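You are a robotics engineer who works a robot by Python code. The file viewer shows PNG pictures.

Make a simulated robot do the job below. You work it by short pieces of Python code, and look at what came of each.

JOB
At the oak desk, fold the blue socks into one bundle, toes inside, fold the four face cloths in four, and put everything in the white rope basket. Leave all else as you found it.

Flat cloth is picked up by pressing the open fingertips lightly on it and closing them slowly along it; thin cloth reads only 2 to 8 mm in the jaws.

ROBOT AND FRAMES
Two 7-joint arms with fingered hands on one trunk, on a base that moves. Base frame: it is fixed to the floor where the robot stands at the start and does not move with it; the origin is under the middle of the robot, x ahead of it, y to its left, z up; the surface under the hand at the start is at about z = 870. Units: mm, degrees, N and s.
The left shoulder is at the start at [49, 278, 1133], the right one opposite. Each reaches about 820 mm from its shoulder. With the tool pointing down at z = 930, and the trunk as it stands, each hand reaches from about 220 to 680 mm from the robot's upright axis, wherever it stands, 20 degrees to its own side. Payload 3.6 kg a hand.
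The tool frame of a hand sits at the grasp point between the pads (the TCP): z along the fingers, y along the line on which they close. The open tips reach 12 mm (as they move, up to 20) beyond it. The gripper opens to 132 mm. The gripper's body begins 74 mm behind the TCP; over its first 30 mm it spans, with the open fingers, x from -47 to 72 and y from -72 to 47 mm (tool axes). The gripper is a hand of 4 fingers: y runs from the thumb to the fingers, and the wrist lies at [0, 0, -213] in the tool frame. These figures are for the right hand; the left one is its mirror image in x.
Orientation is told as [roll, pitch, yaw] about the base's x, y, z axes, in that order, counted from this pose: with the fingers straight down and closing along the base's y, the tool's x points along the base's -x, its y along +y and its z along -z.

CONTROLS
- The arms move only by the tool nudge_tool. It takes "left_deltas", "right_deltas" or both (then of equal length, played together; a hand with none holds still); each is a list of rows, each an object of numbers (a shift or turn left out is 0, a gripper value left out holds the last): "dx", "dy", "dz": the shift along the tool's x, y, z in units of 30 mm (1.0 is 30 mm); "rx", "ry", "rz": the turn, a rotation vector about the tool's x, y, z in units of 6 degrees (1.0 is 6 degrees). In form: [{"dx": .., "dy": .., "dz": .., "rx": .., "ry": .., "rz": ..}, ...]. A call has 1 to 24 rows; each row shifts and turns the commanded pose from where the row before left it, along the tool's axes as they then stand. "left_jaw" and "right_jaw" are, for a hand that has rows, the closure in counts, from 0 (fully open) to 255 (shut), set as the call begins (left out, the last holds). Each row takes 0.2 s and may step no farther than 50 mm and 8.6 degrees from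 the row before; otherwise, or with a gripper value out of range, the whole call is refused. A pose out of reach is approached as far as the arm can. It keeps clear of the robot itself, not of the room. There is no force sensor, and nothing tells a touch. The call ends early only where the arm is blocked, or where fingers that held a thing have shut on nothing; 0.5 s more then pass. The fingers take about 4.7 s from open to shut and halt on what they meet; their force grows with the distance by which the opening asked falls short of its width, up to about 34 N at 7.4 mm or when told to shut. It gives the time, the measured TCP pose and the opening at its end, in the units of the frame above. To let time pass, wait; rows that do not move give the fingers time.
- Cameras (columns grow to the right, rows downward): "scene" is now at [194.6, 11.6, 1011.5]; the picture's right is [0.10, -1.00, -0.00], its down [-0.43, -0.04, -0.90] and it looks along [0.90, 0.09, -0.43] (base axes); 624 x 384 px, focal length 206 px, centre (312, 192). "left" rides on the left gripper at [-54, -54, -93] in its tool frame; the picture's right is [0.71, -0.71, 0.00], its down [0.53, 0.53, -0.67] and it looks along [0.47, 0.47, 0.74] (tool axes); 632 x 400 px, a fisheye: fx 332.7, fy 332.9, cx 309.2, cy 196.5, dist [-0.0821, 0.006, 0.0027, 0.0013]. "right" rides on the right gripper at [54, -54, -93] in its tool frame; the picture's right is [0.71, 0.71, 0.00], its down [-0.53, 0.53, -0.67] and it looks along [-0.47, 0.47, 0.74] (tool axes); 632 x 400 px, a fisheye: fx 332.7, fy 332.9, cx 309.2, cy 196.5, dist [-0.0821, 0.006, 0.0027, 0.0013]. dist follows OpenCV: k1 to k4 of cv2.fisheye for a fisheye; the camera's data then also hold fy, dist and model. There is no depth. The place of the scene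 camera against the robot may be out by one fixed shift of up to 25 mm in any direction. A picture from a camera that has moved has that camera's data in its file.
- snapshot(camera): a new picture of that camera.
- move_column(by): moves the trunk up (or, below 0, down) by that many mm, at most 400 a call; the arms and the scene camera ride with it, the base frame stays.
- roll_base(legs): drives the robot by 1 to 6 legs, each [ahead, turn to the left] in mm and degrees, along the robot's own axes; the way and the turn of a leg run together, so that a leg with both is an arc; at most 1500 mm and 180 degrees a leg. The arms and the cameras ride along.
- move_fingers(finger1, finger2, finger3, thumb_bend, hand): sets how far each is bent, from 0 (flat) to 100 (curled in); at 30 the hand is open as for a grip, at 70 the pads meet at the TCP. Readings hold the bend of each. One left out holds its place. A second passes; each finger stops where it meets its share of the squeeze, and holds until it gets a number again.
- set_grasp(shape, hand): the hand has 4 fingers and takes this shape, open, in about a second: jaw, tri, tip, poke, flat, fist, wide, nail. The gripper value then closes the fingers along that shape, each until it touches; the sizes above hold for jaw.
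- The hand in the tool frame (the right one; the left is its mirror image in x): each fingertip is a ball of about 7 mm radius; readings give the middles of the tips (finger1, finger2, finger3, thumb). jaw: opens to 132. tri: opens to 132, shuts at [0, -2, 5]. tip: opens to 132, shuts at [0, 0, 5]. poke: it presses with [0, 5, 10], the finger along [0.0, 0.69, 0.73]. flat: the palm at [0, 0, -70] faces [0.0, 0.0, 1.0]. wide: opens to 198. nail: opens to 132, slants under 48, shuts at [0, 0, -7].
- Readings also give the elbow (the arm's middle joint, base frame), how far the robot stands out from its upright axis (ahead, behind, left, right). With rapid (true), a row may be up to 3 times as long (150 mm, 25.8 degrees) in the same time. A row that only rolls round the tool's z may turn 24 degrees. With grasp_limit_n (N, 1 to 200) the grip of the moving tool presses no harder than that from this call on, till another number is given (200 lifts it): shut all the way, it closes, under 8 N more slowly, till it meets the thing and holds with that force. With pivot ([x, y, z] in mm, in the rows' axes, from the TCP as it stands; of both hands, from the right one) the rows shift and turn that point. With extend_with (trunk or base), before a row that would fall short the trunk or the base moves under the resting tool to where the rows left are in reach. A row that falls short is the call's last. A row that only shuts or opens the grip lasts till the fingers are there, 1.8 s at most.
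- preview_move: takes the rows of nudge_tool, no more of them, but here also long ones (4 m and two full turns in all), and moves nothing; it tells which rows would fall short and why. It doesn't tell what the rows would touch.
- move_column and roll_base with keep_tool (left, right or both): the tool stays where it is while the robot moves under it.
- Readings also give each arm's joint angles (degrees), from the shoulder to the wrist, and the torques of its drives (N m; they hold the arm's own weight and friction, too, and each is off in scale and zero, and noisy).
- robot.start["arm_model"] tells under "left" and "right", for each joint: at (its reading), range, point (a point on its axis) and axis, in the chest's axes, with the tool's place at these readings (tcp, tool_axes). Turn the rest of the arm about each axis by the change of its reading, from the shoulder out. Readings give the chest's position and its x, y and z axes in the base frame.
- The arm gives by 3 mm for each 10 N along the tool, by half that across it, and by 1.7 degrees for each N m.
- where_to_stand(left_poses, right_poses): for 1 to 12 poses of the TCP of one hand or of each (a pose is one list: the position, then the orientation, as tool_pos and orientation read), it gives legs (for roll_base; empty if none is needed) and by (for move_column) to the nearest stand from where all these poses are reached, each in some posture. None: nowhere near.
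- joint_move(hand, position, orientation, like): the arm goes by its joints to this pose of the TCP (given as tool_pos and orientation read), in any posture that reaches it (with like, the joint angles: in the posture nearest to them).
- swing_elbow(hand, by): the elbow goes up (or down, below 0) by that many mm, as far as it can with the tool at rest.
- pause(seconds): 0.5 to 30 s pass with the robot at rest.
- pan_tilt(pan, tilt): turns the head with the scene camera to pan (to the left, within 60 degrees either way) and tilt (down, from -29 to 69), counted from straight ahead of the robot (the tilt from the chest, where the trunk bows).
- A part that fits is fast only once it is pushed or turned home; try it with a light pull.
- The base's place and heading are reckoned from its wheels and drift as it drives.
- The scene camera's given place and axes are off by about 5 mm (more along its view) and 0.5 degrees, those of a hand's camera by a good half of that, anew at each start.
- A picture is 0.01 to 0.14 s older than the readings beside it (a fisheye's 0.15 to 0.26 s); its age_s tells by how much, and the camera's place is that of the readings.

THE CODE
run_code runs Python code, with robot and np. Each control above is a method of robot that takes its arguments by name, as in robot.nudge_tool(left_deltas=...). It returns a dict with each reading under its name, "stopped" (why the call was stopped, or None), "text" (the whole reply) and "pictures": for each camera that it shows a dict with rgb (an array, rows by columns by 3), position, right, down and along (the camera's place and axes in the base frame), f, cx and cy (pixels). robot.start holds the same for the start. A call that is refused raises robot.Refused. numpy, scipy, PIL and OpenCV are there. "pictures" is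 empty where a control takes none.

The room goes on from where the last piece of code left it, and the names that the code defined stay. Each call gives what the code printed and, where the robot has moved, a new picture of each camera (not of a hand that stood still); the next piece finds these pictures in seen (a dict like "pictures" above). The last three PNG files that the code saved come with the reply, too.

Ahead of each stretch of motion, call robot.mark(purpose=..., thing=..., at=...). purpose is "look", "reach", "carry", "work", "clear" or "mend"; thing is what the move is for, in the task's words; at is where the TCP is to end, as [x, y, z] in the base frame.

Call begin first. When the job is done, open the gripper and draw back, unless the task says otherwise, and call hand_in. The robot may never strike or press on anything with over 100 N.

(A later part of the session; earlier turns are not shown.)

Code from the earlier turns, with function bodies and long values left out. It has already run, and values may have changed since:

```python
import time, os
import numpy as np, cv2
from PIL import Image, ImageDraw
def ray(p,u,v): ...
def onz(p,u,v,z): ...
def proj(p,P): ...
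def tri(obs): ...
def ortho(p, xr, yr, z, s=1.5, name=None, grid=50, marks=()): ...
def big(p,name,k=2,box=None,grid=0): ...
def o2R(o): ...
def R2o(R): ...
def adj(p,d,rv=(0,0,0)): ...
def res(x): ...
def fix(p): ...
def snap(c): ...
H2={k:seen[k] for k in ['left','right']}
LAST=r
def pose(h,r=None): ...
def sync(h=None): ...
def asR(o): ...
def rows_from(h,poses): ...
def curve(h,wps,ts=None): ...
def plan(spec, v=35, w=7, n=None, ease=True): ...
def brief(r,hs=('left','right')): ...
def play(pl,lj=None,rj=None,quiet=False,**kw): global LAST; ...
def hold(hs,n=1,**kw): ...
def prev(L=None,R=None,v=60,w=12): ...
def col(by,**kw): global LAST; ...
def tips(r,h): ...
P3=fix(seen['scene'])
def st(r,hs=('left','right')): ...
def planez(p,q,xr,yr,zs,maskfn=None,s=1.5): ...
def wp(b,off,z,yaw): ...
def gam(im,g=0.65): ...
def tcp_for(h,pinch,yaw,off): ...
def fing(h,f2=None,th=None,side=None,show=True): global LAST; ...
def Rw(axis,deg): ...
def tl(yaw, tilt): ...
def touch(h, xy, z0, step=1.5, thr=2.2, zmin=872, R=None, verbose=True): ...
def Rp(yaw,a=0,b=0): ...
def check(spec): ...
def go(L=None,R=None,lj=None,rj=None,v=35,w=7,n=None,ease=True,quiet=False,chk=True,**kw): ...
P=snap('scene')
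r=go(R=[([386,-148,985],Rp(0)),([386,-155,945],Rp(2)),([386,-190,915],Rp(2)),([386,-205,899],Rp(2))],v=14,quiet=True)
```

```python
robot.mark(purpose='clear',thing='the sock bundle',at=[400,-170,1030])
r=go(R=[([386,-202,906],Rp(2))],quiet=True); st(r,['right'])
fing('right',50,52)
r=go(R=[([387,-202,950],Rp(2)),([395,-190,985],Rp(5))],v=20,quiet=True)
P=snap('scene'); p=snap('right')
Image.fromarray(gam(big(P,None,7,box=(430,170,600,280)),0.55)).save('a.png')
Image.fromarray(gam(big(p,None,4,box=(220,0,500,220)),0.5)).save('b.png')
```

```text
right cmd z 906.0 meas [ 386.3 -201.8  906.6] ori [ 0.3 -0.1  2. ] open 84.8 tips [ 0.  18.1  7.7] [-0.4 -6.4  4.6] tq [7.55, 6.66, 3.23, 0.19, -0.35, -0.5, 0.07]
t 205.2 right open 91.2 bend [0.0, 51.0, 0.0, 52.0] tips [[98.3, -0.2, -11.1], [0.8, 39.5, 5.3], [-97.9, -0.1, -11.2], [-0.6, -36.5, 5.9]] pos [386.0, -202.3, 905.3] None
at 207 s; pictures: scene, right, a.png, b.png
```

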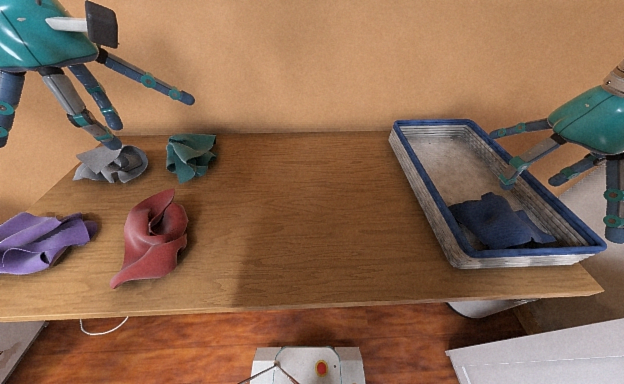

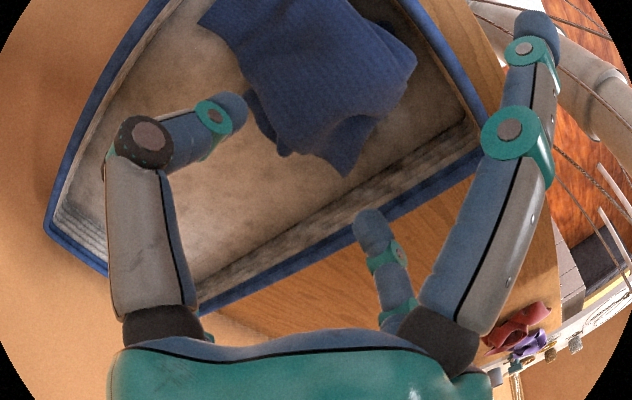

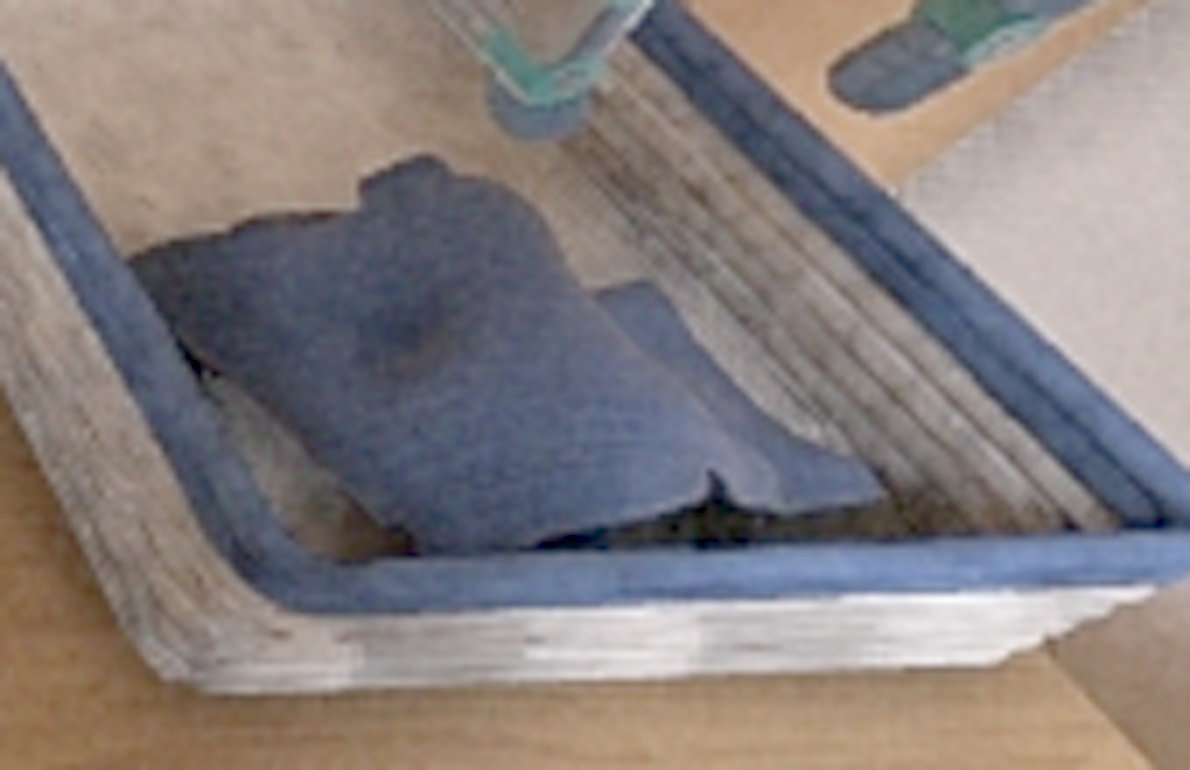

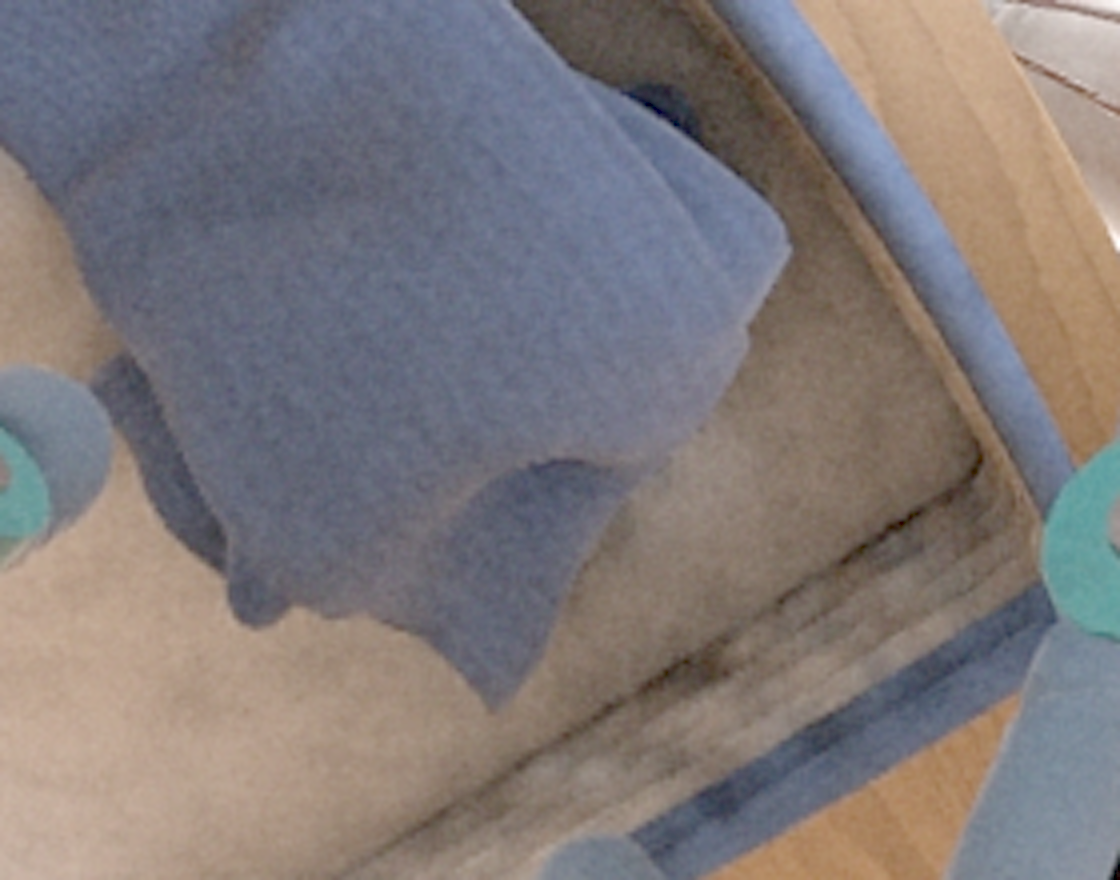

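```python
SOCK={'scene':P,'right':p}
F={'scene':P,'left':snap('left')}
a=gam(big(F['left'],None,4,box=(270,0,490,130),grid=20),0.7)
b=gam(big(F['scene'],None,7,box=(90,175,210,300),grid=20),0.7)
Image.fromarray(a).save('a.png'); Image.fromarray(b).save('b.png')
Image.fromarray(np.hstack([gam(big(H2['left'],None,5,box=(240,0,370,110),grid=20),0.7),gam(big(P3,None,4,box=(10,120,160,260),grid=20),0.7)[:550]])).save('c.png')
```

```text
at 207 s; pictures: a.png, b.png, c.png
```

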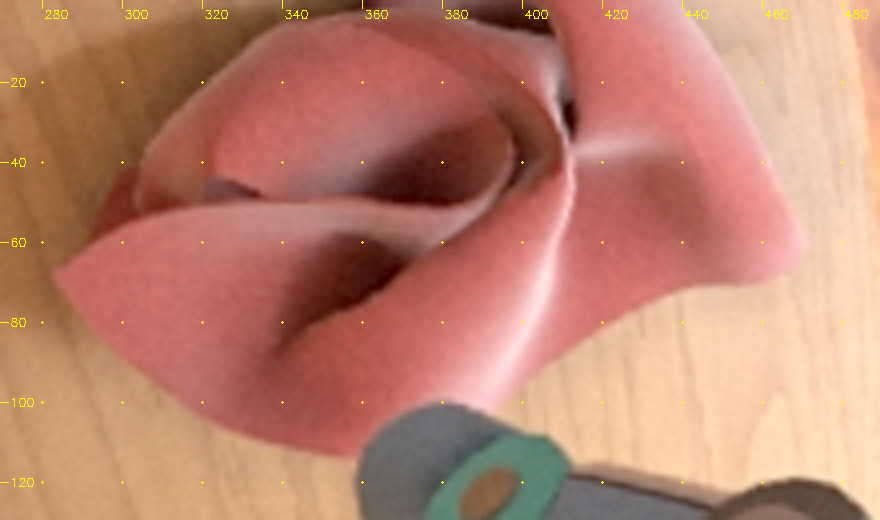

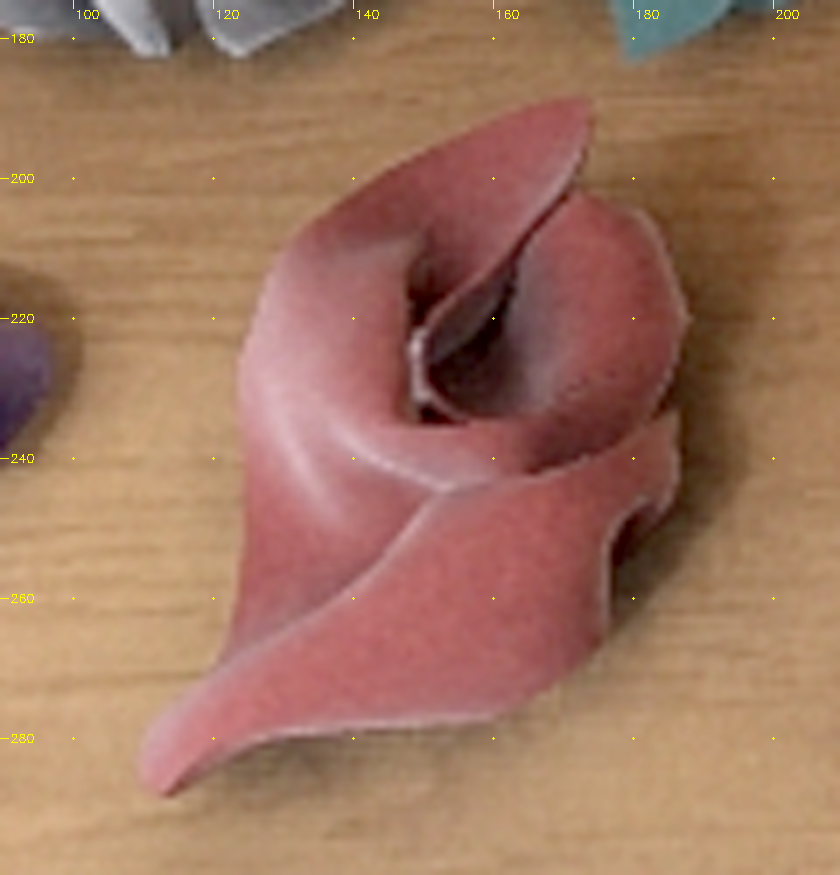

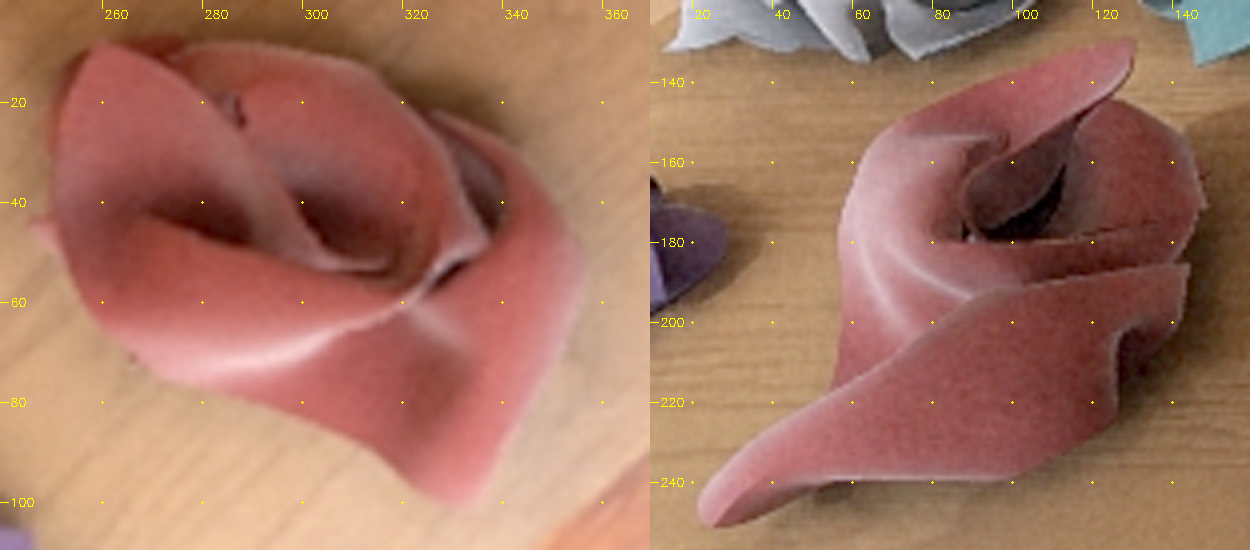

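```python
print('corner',tri([(F['left'],283,68),(H2['left'],258,7)]),tri([(F['left'],283,68),(F['scene'],174,189),(P3,130,130)]))
def curve3d(p,pts,q,qpts):
    # points of a curve in view p, matched to the polyline qpts in view q
    qq=np.array(qpts,float); t=np.r_[0,np.cumsum(np.linalg.norm(np.diff(qq,axis=0),axis=1))]
    tt=np.linspace(0,t[-1],200); Q=np.stack([np.interp(tt,t,qq[:,0]),np.interp(tt,t,qq[:,1])],1)
    out=[]
    for u,v in pts:
        best=min((tri([(p,u,v),(q,a,b)]) for a,b in Q),key=lambda x:x[1][0]); out.append(best[0]); print(' ',(u,v),best)
    return np.array(out)
e1=curve3d(F['left'],[(300,56),(320,51),(350,50),(375,52)],F['scene'],[(174,189),(173,198),(168,205),(160,213),(151,221),(149,228)])
e2=curve3d(F['left'],[(300,86),(320,102),(345,112)],F['scene'],[(174,189),(165,190),(152,194),(140,201),(130,210),(124,225)])
```

```text
corner (array([449.3, 397.8, 921.4]), [0.2, 0.2]) (array([451.6, 400.5, 907. ]), [1.7, 3.5, 2.5])
  (300, 56) (array([438. , 399.8, 894.7]), [0.0, 0.0])
  (320, 51) (array([421.8, 399. , 896.5]), [0.1, 0.1])
  (350, 50) (array([398.9, 402.8, 899. ]), [0.0, 0.0])
  (375, 52) (array([380.2, 407.6, 901.7]), [0.0, 0.0])
  (300, 86) (array([443.9, 421.6, 904.5]), [0.0, 0.0])
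  (320, 102) (array([432.4, 440.1, 903.4]), [0.1, 0.1])
  (345, 112) (array([414.6, 456.8, 898.7]), [0.0, 0.0])
at 207 s; pictures: none, as the robot has not moved
```

```python
sync()
robot.mark(purpose='reach',thing='a corner of the red face cloth',at=[432,411,905])
r=go(L=[([431,408,1000],Rp(-42)),([432,411,960],Rp(-30))],R=[([400,-170,1030],Rp(10)),([405,-150,1060],Rp(20))],v=22,quiet=True)
G={'left':snap('left'),'scene':snap('scene')}
Image.fromarray(gam(big(G['left'],None,3,box=(130,0,540,260),grid=20),0.7)).save('a.png')
print(LAST['left_fingertips'])
```

```text
[[-97.6, -0.6, -11.0], [-0.2, 17.1, 5.2], [98.7, -0.1, -12.0], [-0.6, -33.3, 4.9]]
at 209 s; pictures: scene, right, left, a.png
```

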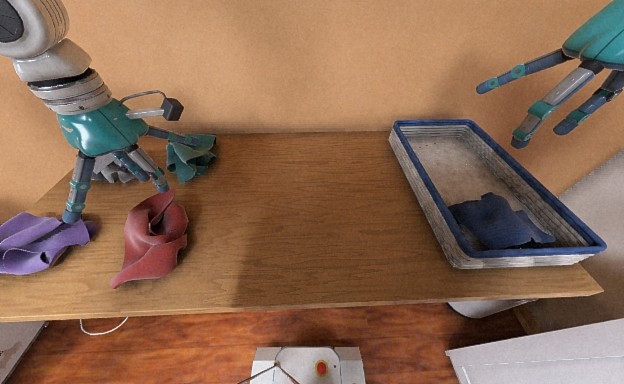

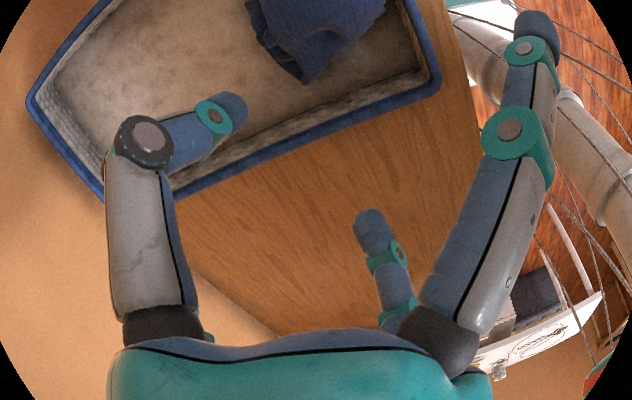

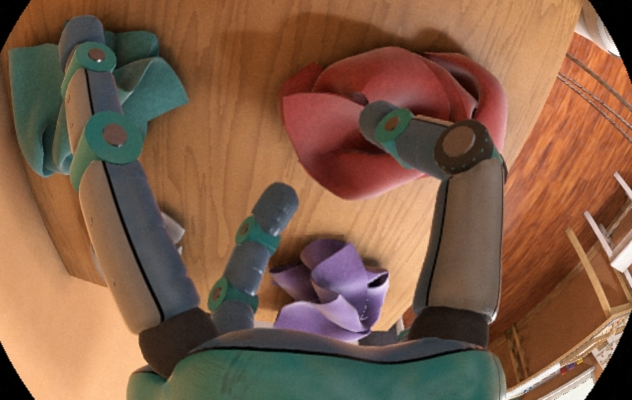

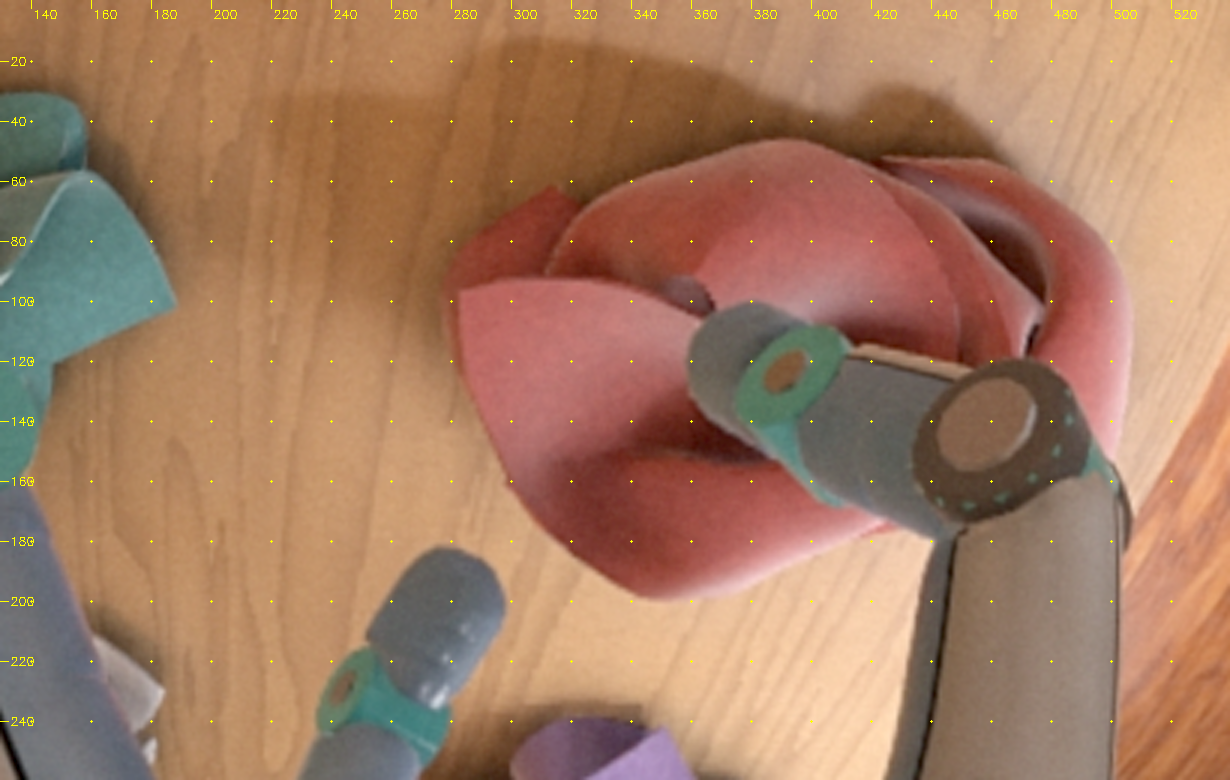

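```python
print('corner',tri([(F['left'],283,68),(G['left'],283,96.5)]),tri([(H2['left'],258,7),(G['left'],283,96.5)]))
print('with scene',tri([(F['scene'],174,189),(G['left'],283,96.5)]),tri([(P3,130,130),(G['left'],283,96.5)]))
print('under corner',tri([(F['left'],303,41),(G['left'],315,61)]))
e1=curve3d(G['left'],[(300,93),(320,93),(340,97),(355,102)],F['scene'],[(174,189),(173,198),(168,205),(160,213),(151,221),(149,228)])
e2=curve3d(G['left'],[(286,122),(294,146),(305,168)],F['scene'],[(174,189),(165,190),(152,194),(140,201),(130,210),(124,225)])
Image.fromarray(gam(ortho(G['left'],(340,500),(340,500),905,5,None,grid=20),0.7)).save('a.png')
```

```text
corner (array([449.3, 397.4, 921. ]), [0.4, 0.4]) (array([449.1, 398.9, 916.9]), [0.2, 0.2])
with scene (array([449.6, 401.5, 905. ]), [2.8, 2.8]) (array([449.7, 399.8, 911.3]), [1.8, 1.8])
under corner (array([434.5, 394.8, 866.2]), [0.2, 0.2])
  (300, 93) (array([439.1, 410.3, 882.7]), [0.0, 0.0])
  (320, 93) (array([429.5, 404.5, 889.8]), [0.0, 0.0])
  (340, 97) (array([419.3, 402.4, 893.4]), [0.0, 0.0])
  (355, 102) (array([411.6, 401.7, 896.3]), [0.0, 0.0])
  (286, 122) (array([444. , 417.3, 906.1]), [0.1, 0.1])
  (294, 146) (array([436.8, 430.2, 906.5]), [0.1, 0.1])
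  (305, 168) (array([427. , 445.5, 902.7]), [0.1, 0.1])
at 209 s; pictures: a.png
```

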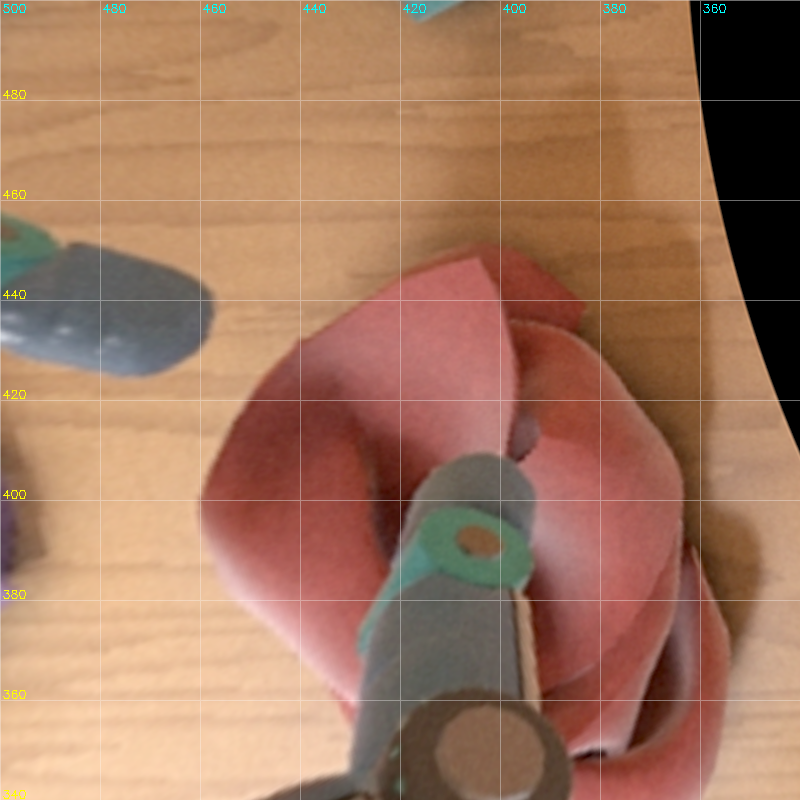

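```python
sync('left')
fing('left',55,55,show=False)
r=go(L=[([428,410,930],Rp(-28)),([428,410,911],Rp(-28))],v=14,quiet=True); st(r,['left'])
a=gam(big(snap('left'),None,3,box=(170,40,500,260)),0.7)
robot.mark(purpose='work',thing='pinch a corner of the red face cloth',at=[428,410,911])
fing('left',76,76)
b=gam(big(snap('left'),None,3,box=(170,40,500,260)),0.7); Image.fromarray(np.vstack([a,b])).save('a.png')
```

```text
left cmd z 911.0 meas [427.7 410.2 911.1] ori [  0.1  -0.3 -28.1] open 89.4 tips [ 0.  30.4  5.1] [  0.9 -31.6   5.3] tq [10.86, 4.86, 4.76, 0.9, -0.21, -0.05, 0.01]
t 212.2 left open 84.1 bend [0.0, 67.0, 0.0, 73.0] tips [[-97.6, -0.6, -11.0], [-0.3, 11.6, 5.8], [98.7, -0.1, -12.0], [0.4, -2.1, 2.6]] pos [427.5, 410.2, 911.4] None
at 212 s; pictures: scene, left, a.png
```

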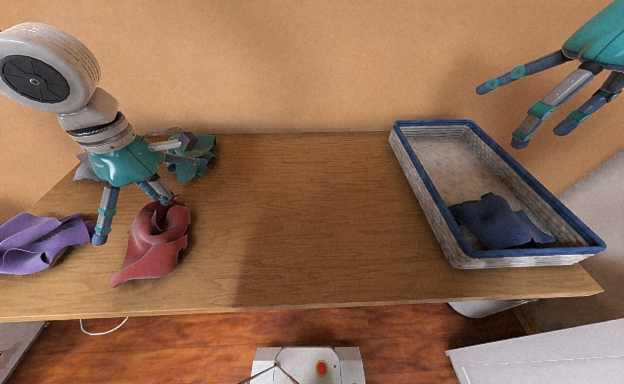

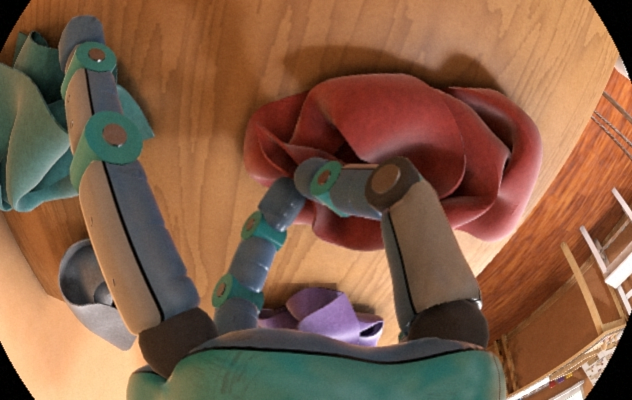

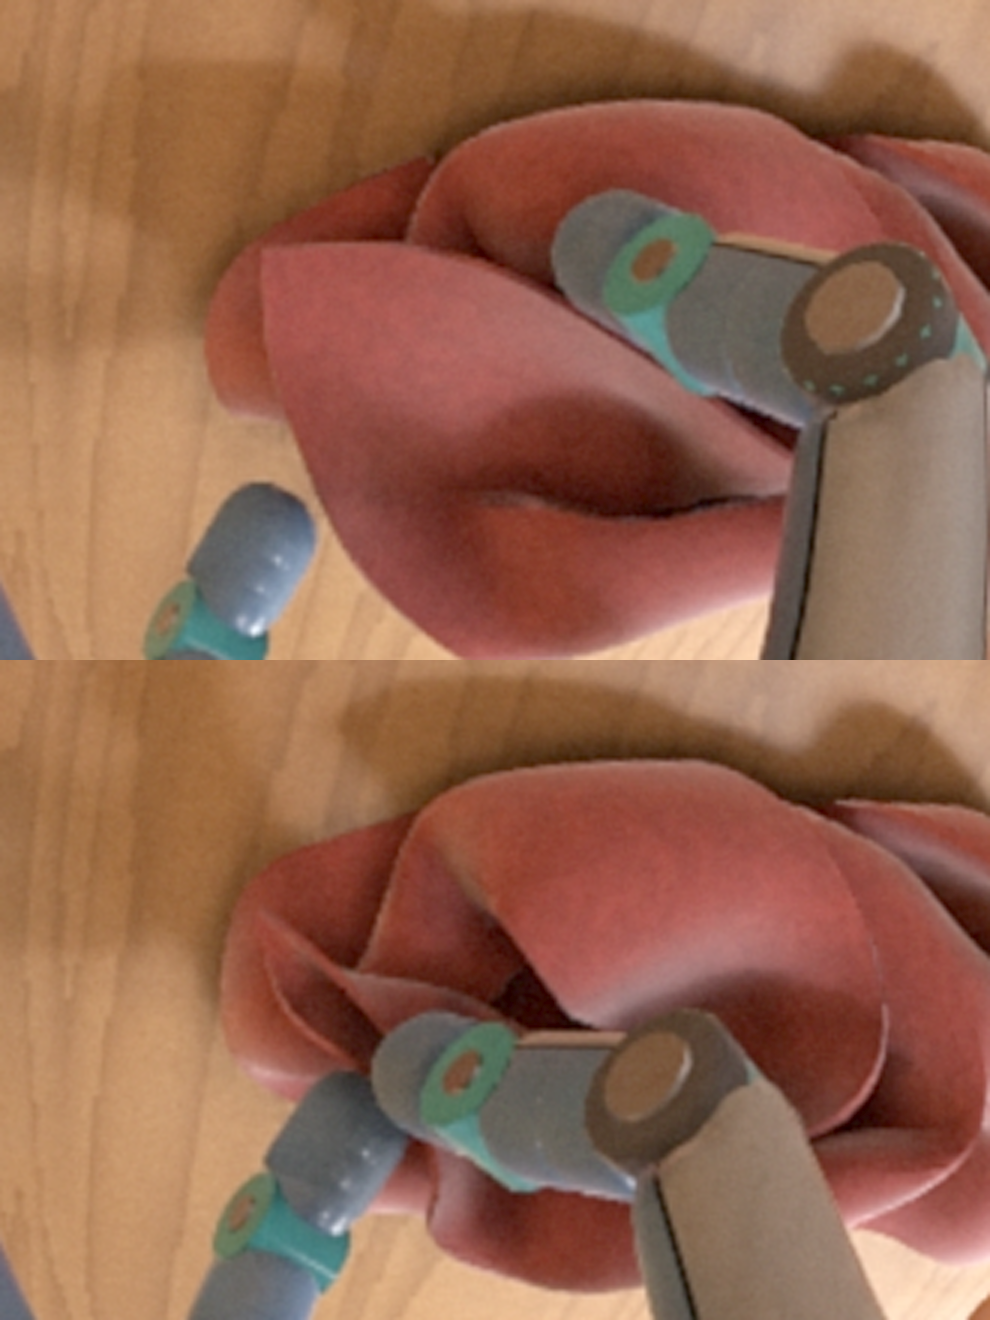

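```python
robot.mark(purpose='work',thing='lift the red face cloth by its corner',at=[450,250,1270])
r=go(L=[([426,405,935],Rp(-28)),([422,392,975],Rp(-25))],v=16,quiet=True); st(r,['left'])
```

```text
left cmd z 975.0 meas [421.3 391.5 975.4] ori [  0.1  -0.1 -25.1] open 84.1 tips [-0.3 11.6  5.8] [-0.3 -2.3  3.2] tq [11.43, 4.44, 5.02, 0.56, -0.12, 0.01, 0.0]
at 214 s; pictures: scene, left
```

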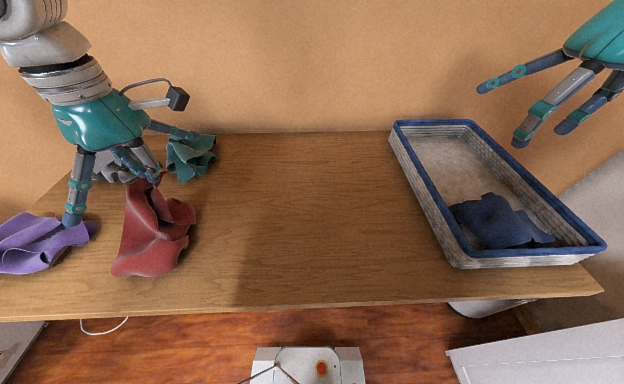

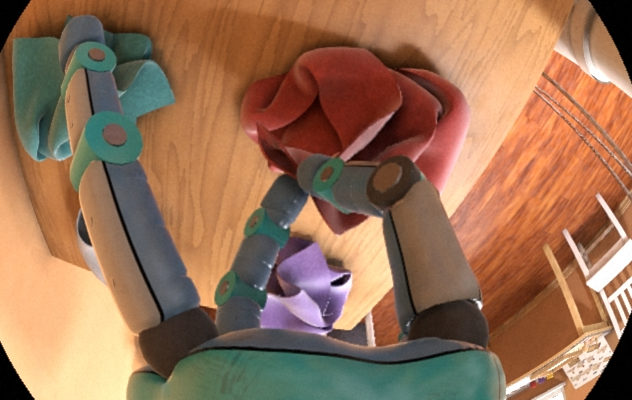

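```python
r=go(L=[([425,360,1070],Rp(5)),([440,290,1180],Rp(55)),([455,220,1270],Rp(110))],v=28,w=8)
P=snap('scene'); Image.fromarray(gam(big(P,None,4,box=(170,0,400,260),grid=20),0.7)).save('a.png')
```

```text
t=218.4 stopped=None
 left pos [ 453.8  219.3 1270. ] ori [ -0.1  -0.2 110.1] open 84.3 | cmd-meas [1.2 0.7 0. ] | q [ 97.  38. -67.  95. -77.  98. 100.]
at 219 s; pictures: scene, left, a.png
```

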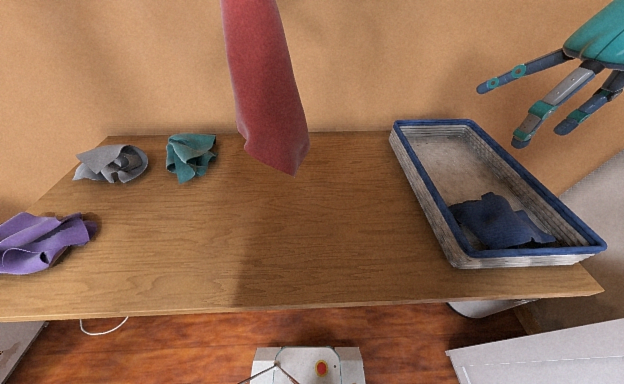

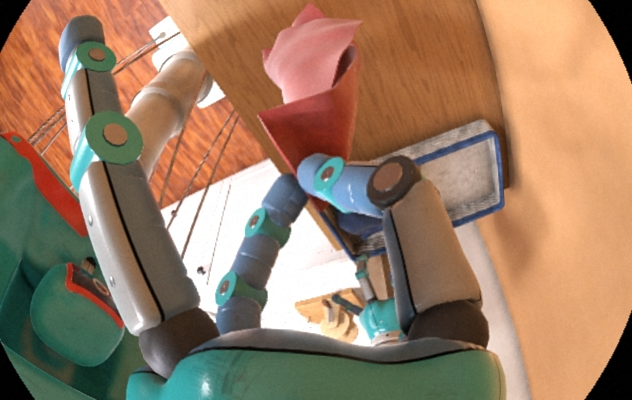

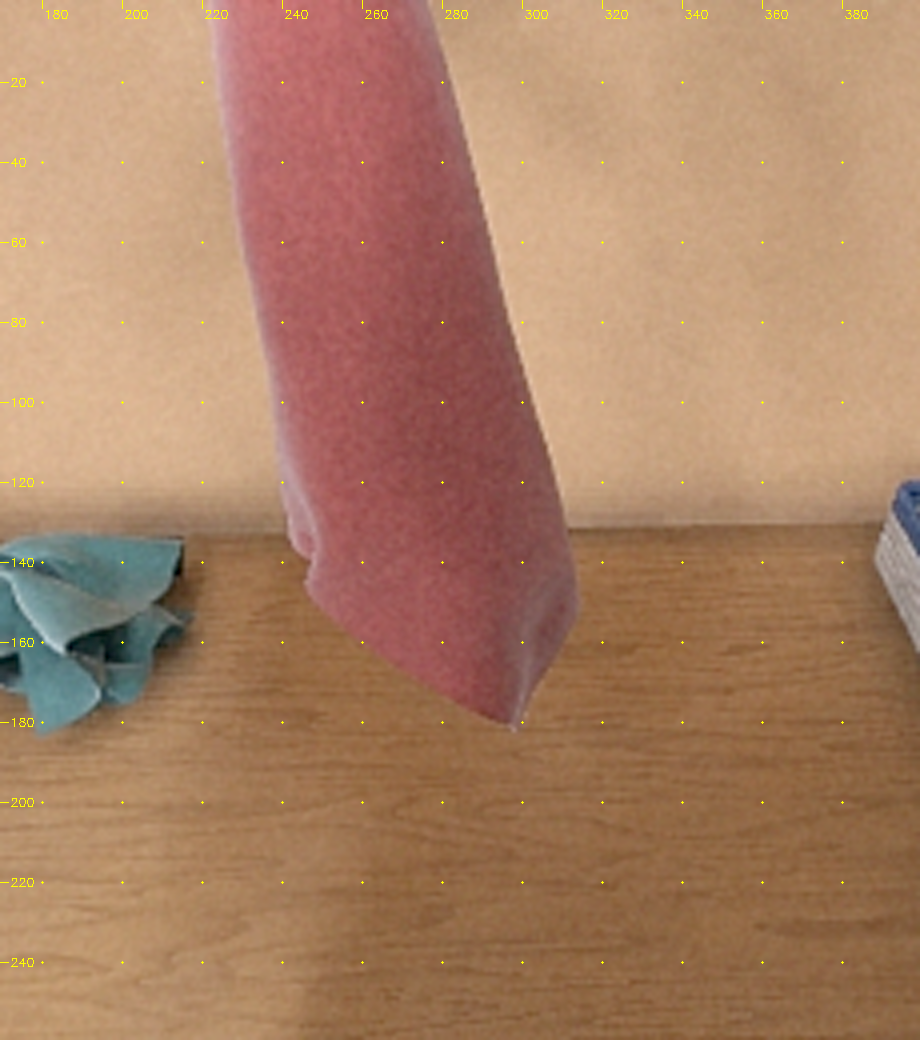

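```python
def Rh(tilt,az=0,yaw=-90): return Rw([0,0,1],az)@Rw([1,0,0],tilt)@o2R([0,0,yaw])
robot.mark(purpose='reach',thing='a second corner of the red face cloth',at=[470,180,1040])
sync('right')
r=go(R=[([430,-70,1070],Rh(35,0,-35)),([460,30,1060],Rh(75))],v=30,w=8)
J={'right':snap('right'),'left':snap('left'),'scene':snap('scene')}
```

```text
t=224.2 stopped=None
 right pos [ 459.5   29.8 1059.4] ori [ -1.   74.9 -90.9] open 91.2 | cmd-meas [0.5 0.2 0.6] | q [ 32.  48. -48.  90. 135. -51.   0.]
at 224 s; pictures: scene, right
```

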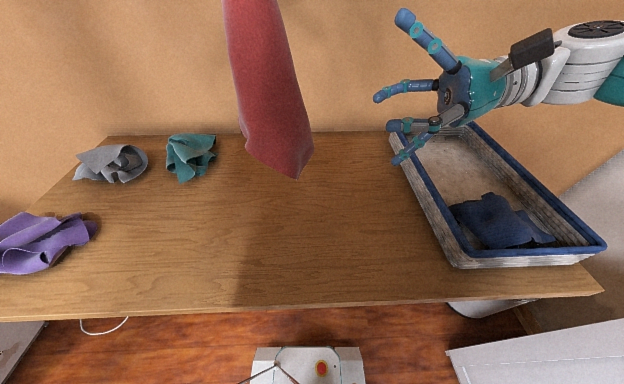

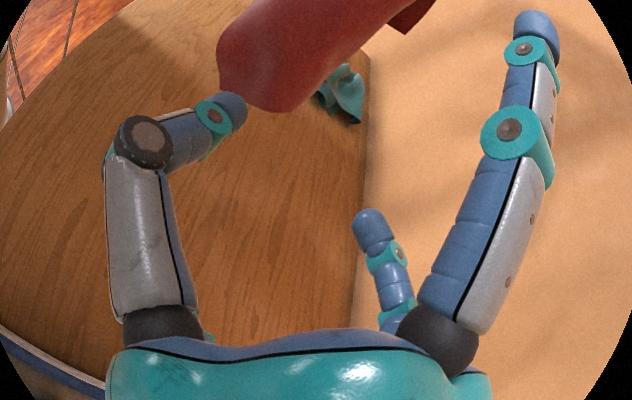

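```python
def vview(p,target,f=700,size=(600,700),up=(0,0,1),g=0.6):
    o=np.array(p['position']); a=np.array(target,float)-o; a/=np.linalg.norm(a)
    rt=np.cross(a,up); rt/=np.linalg.norm(rt); dn=np.cross(a,rt)
    W,H=size; U,V=np.meshgrid(np.arange(W)-W/2,np.arange(H)-H/2)
    Pt=o+100*(a+U[...,None]/f*rt+V[...,None]/f*dn)
    uv=np.nan_to_num(proj(p,Pt),nan=-10).astype(np.float32)
    im=cv2.remap(np.ascontiguousarray(p['rgb']),uv[...,0],uv[...,1],cv2.INTER_CUBIC)
    q=dict(position=o,right=rt,down=dn,along=a,f=f,cx=W/2,cy=H/2,rgb=gam(im,g))
    return q
def show(views,name,grid=50):
    ims=[big(v,None,1,grid=grid) for v in views]; H=max(i.shape[0] for i in ims)
    Image.fromarray(np.hstack([np.pad(i,((0,H-i.shape[0]),(0,0),(0,0))) for i in ims])).save(name)
V=[vview(J['right'],[455,220,1050],800,(500,700)),vview(J['scene'],[455,220,1050],700,(400,700)),vview(J['left'],[455,220,1050],1100,(500,700),up=(1,0,0))]
show(V,'a.png')
```

```text
at 224 s; pictures: a.png
```

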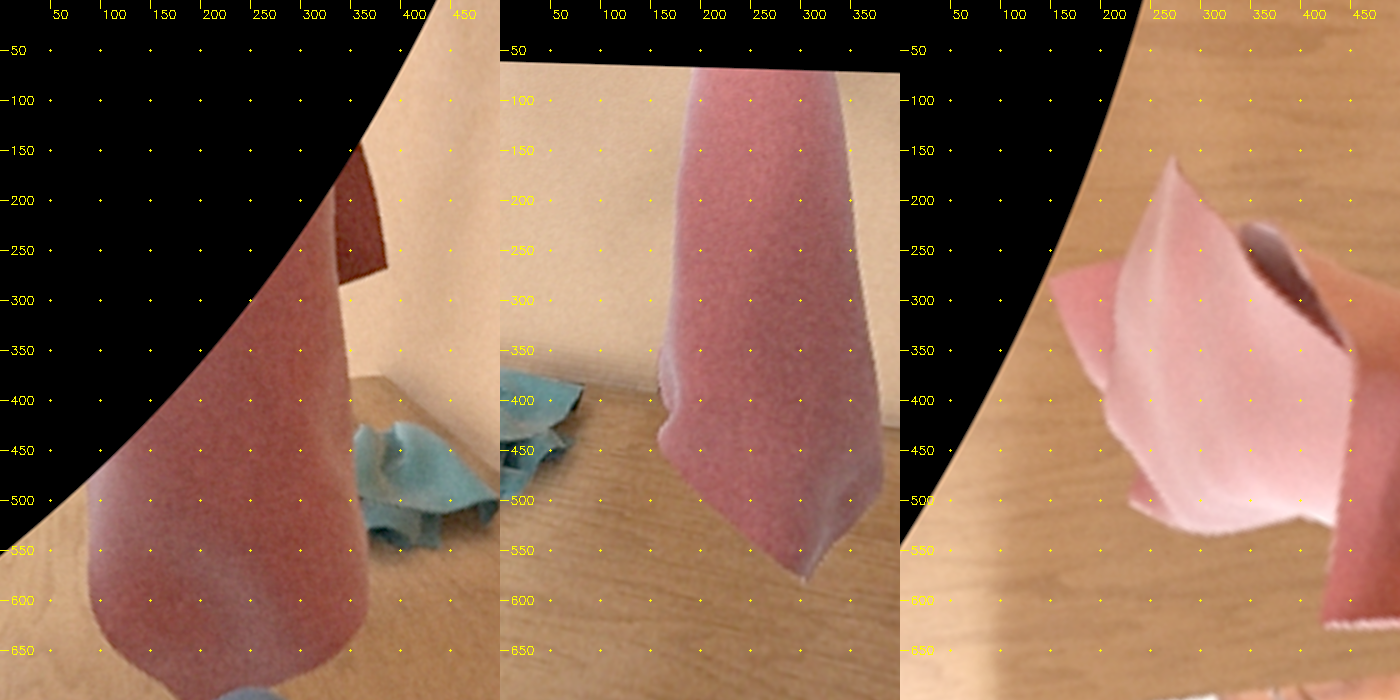

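```python
print('far corner',tri([(V[0],387,268),(V[2],272,156)]))
print('alt',tri([(V[0],387,268),(V[2],152,278)]))
print('left corner',tri([(V[1],160,395),(V[2],152,278)]),tri([(V[1],158,440),(V[2],230,500)]),tri([(V[1],158,440),(V[2],152,278)]))
print('bottom',tri([(V[1],305,582),(V[0],190,700)]))
print('top corner', onz(J['left'],259,113,1262), tips(LAST,'left'))
Image.fromarray(gam(big(J['left'],None,5,box=(230,0,400,190),grid=20),0.8)).save('a.png')
```

```text
far corner (array([ 506.8,  220.8, 1077.6]), [2.1, 2.1])
alt (array([ 494.1,  245.1, 1073.4]), [18.2, 18.2])
left corner (array([ 474. ,  245.4, 1011. ]), [1.9, 1.9]) (array([ 406.3,  222.7, 1032.3]), [0.2, 0.2]) (array([472.2, 244.2, 985.1]), [4.1, 4.1])
bottom (array([424.7, 160.4, 954.9]), [0.4, 0.4])
top corner [ 449.6  247.9 1262. ] [[ 421.1  311.2 1280.9]
 [ 445.   216.1 1265.1]
 [ 487.5  126.5 1281.3]
 [ 456.5  219.7 1266.5]]
at 224 s; pictures: a.png
```

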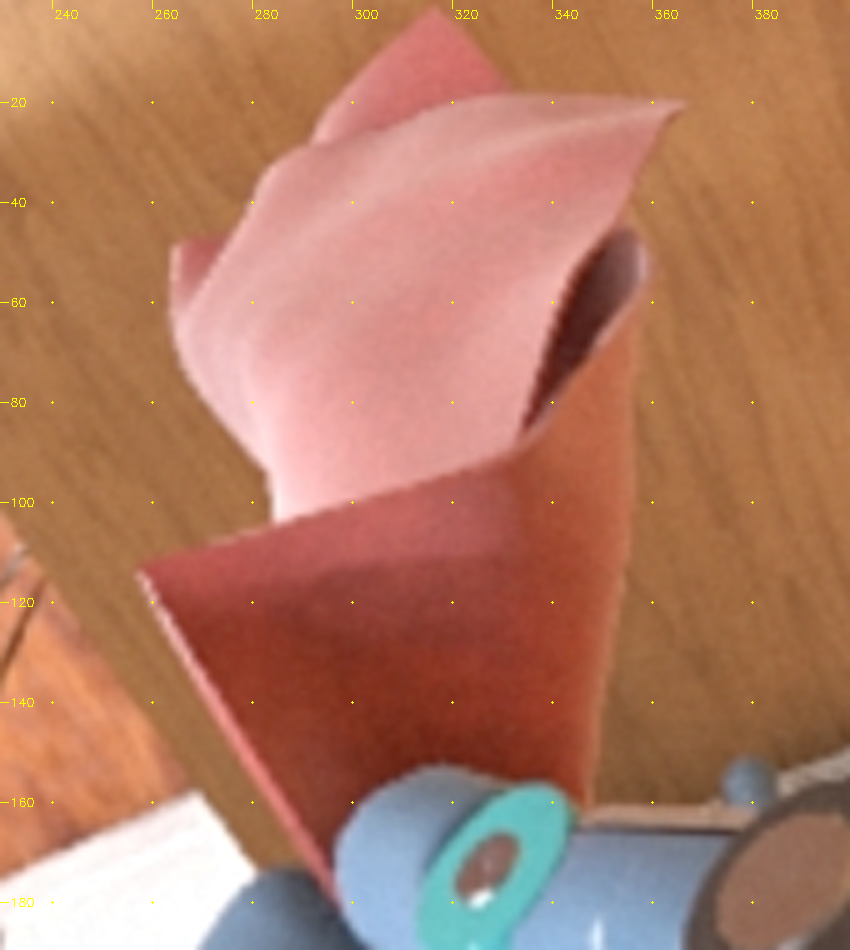

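```python
r=go(L=[([440,230,1270],Rp(38))],R=[([462,80,1072],Rh(80))],v=25,w=7,quiet=True)
time.sleep(1.0)
J={'right':snap('right'),'left':snap('left'),'scene':snap('scene')}
T=[450,200,1060]
V=[vview(J['right'],T,600,(500,700)),vview(J['scene'],T,700,(400,700)),vview(J['left'],T,1000,(500,700),up=(1,0,0))]
show(V,'a.png')
```

```text
at 228 s; pictures: scene, right, left, a.png
```

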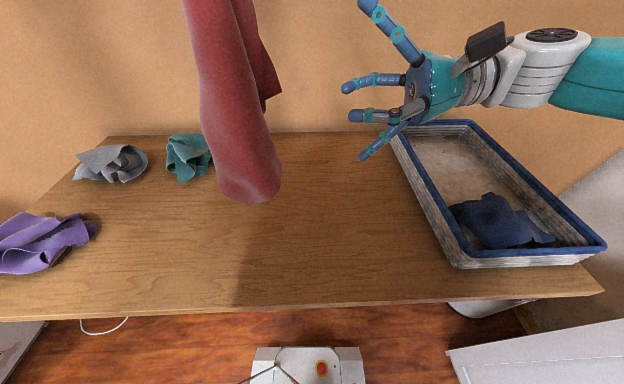

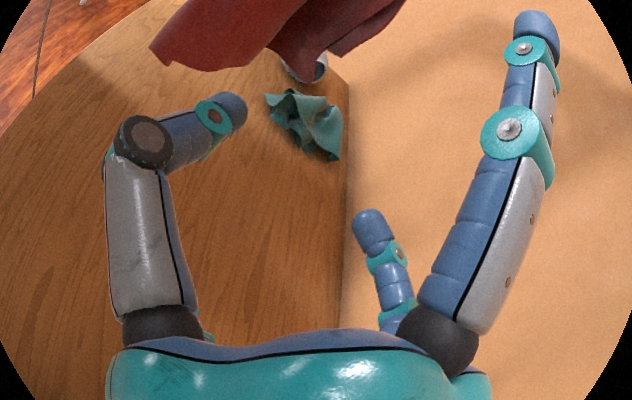

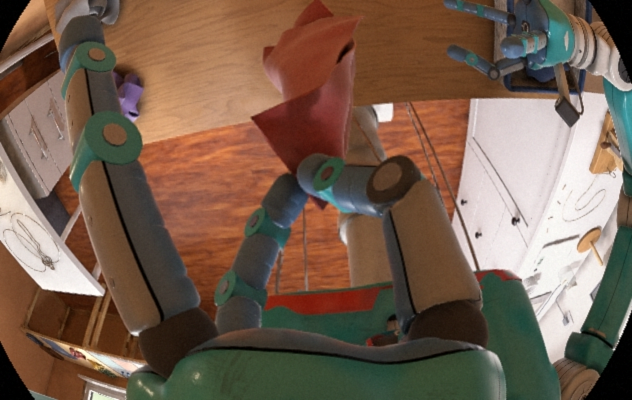

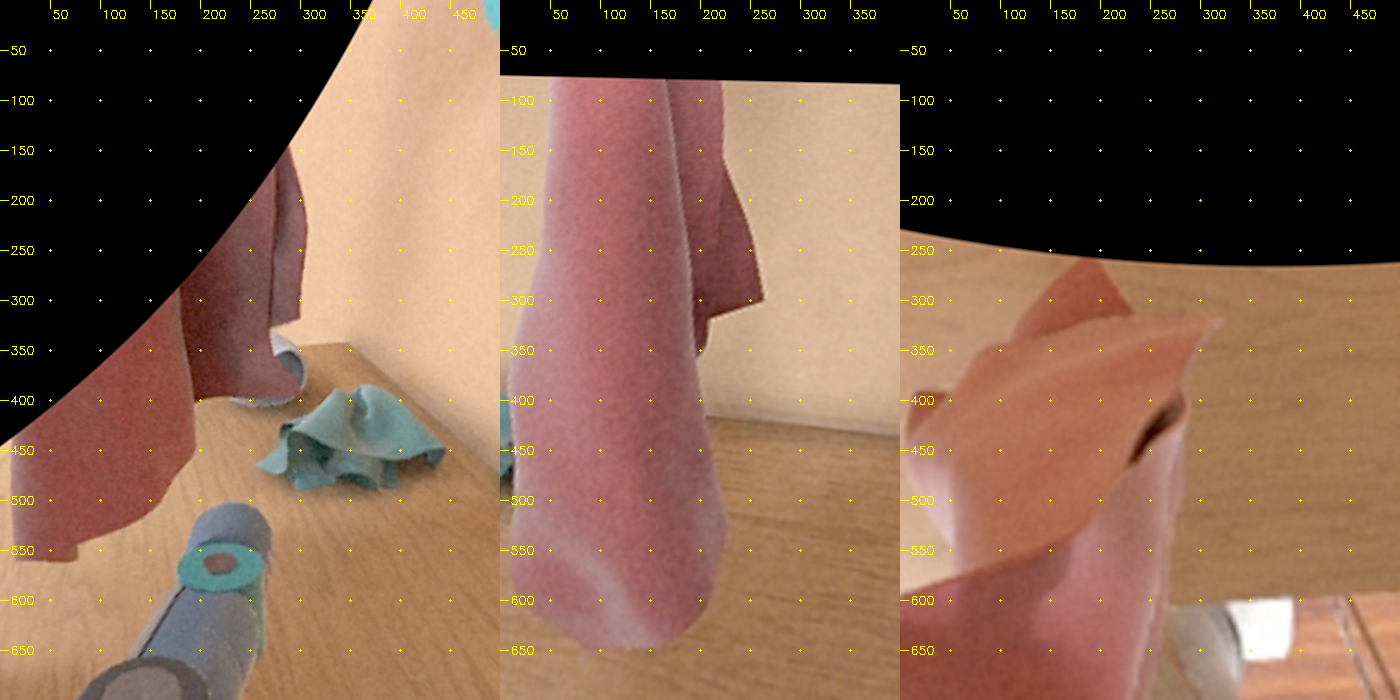

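```python
print('S-L',tri([(V[1],263,300),(V[2],324,319)]),'S-R',tri([(V[1],263,300),(V[0],269,328)]),'S-R2',tri([(V[1],263,300),(V[0],299,319)]))
print('other',tri([(V[0],300,390),(V[2],192,252)]))
print('lower edge');curve3d(V[1],[(240,308),(212,318)],V[0],[(269,328),(299,319),(305,250)])
print('lower edge L');curve3d(V[1],[(240,308),(212,318)],V[2],[(324,319),(230,316),(150,330),(90,350)])
print('upper edge L');curve3d(V[1],[(250,240),(235,195),(222,160)],V[2],[(324,319),(290,375),(240,440),(180,530)])
print('upper edge R');curve3d(V[1],[(250,240),(235,195)],V[0],[(269,328),(273,250),(275,170)])
```

```text
S-L (array([ 463.6,  177.6, 1080. ]), [2.3, 2.3]) S-R (array([ 451.7,  172.9, 1081.5]), [3.7, 3.7]) S-R2 (array([ 461.2,  174.8, 1080.4]), [0.9, 0.9])
other (array([ 476.3,  217.9, 1032.9]), [1.1, 1.1])
lower edge
  (240, 308) (array([ 463.4,  185.2, 1075.7]), [0.0, 0.0])
  (212, 318) (array([ 461.9,  197.4, 1070.3]), [0.0, 0.0])
lower edge L
  (240, 308) (array([ 462.7,  185. , 1076. ]), [0.1, 0.1])
  (212, 318) (array([ 462.2,  197.5, 1070.2]), [0.0, 0.0])
upper edge L
  (250, 240) (array([ 468. ,  182.9, 1105.3]), [0.4, 0.4])
  (235, 195) (array([ 466.1,  189.1, 1124.6]), [0.0, 0.0])
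  (222, 160) (array([ 463.5,  194.2, 1139. ]), [0.0, 0.0])
upper edge R
  (250, 240) (array([ 453.4,  180.2, 1110. ]), [0.0, 0.0])
  (235, 195) (array([ 455.6,  187.2, 1126. ]), [1.2, 1.2])
at 228 s; pictures: none, as the robot has not moved
```

```python
sync('right')
robot.mark(purpose='reach',thing='a second corner of the red face cloth',at=[462,186,1087])
r=go(R=[([462,140,1085],Rh(88)),([462,165,1087],Rh(88))],rj=None,v=16,quiet=True)
fing('right',62,62,show=False)
p=snap('right'); s_=snap('scene')
print(tips(LAST,'right'))
Image.fromarray(gam(big(p,None,3,box=(170,0,500,260),grid=20),0.6)).save('a.png')
Image.fromarray(gam(big(s_,None,6,box=(220,20,380,150),grid=20),0.6)).save('b.png')
```

```text
[[ 462.5  157.4 1185.5]
 [ 481.7  170.4 1086.6]
 [ 462.4  150.5  989.5]
 [ 442.2  169.5 1086.2]]
at 231 s; pictures: scene, right, a.png, b.png
```

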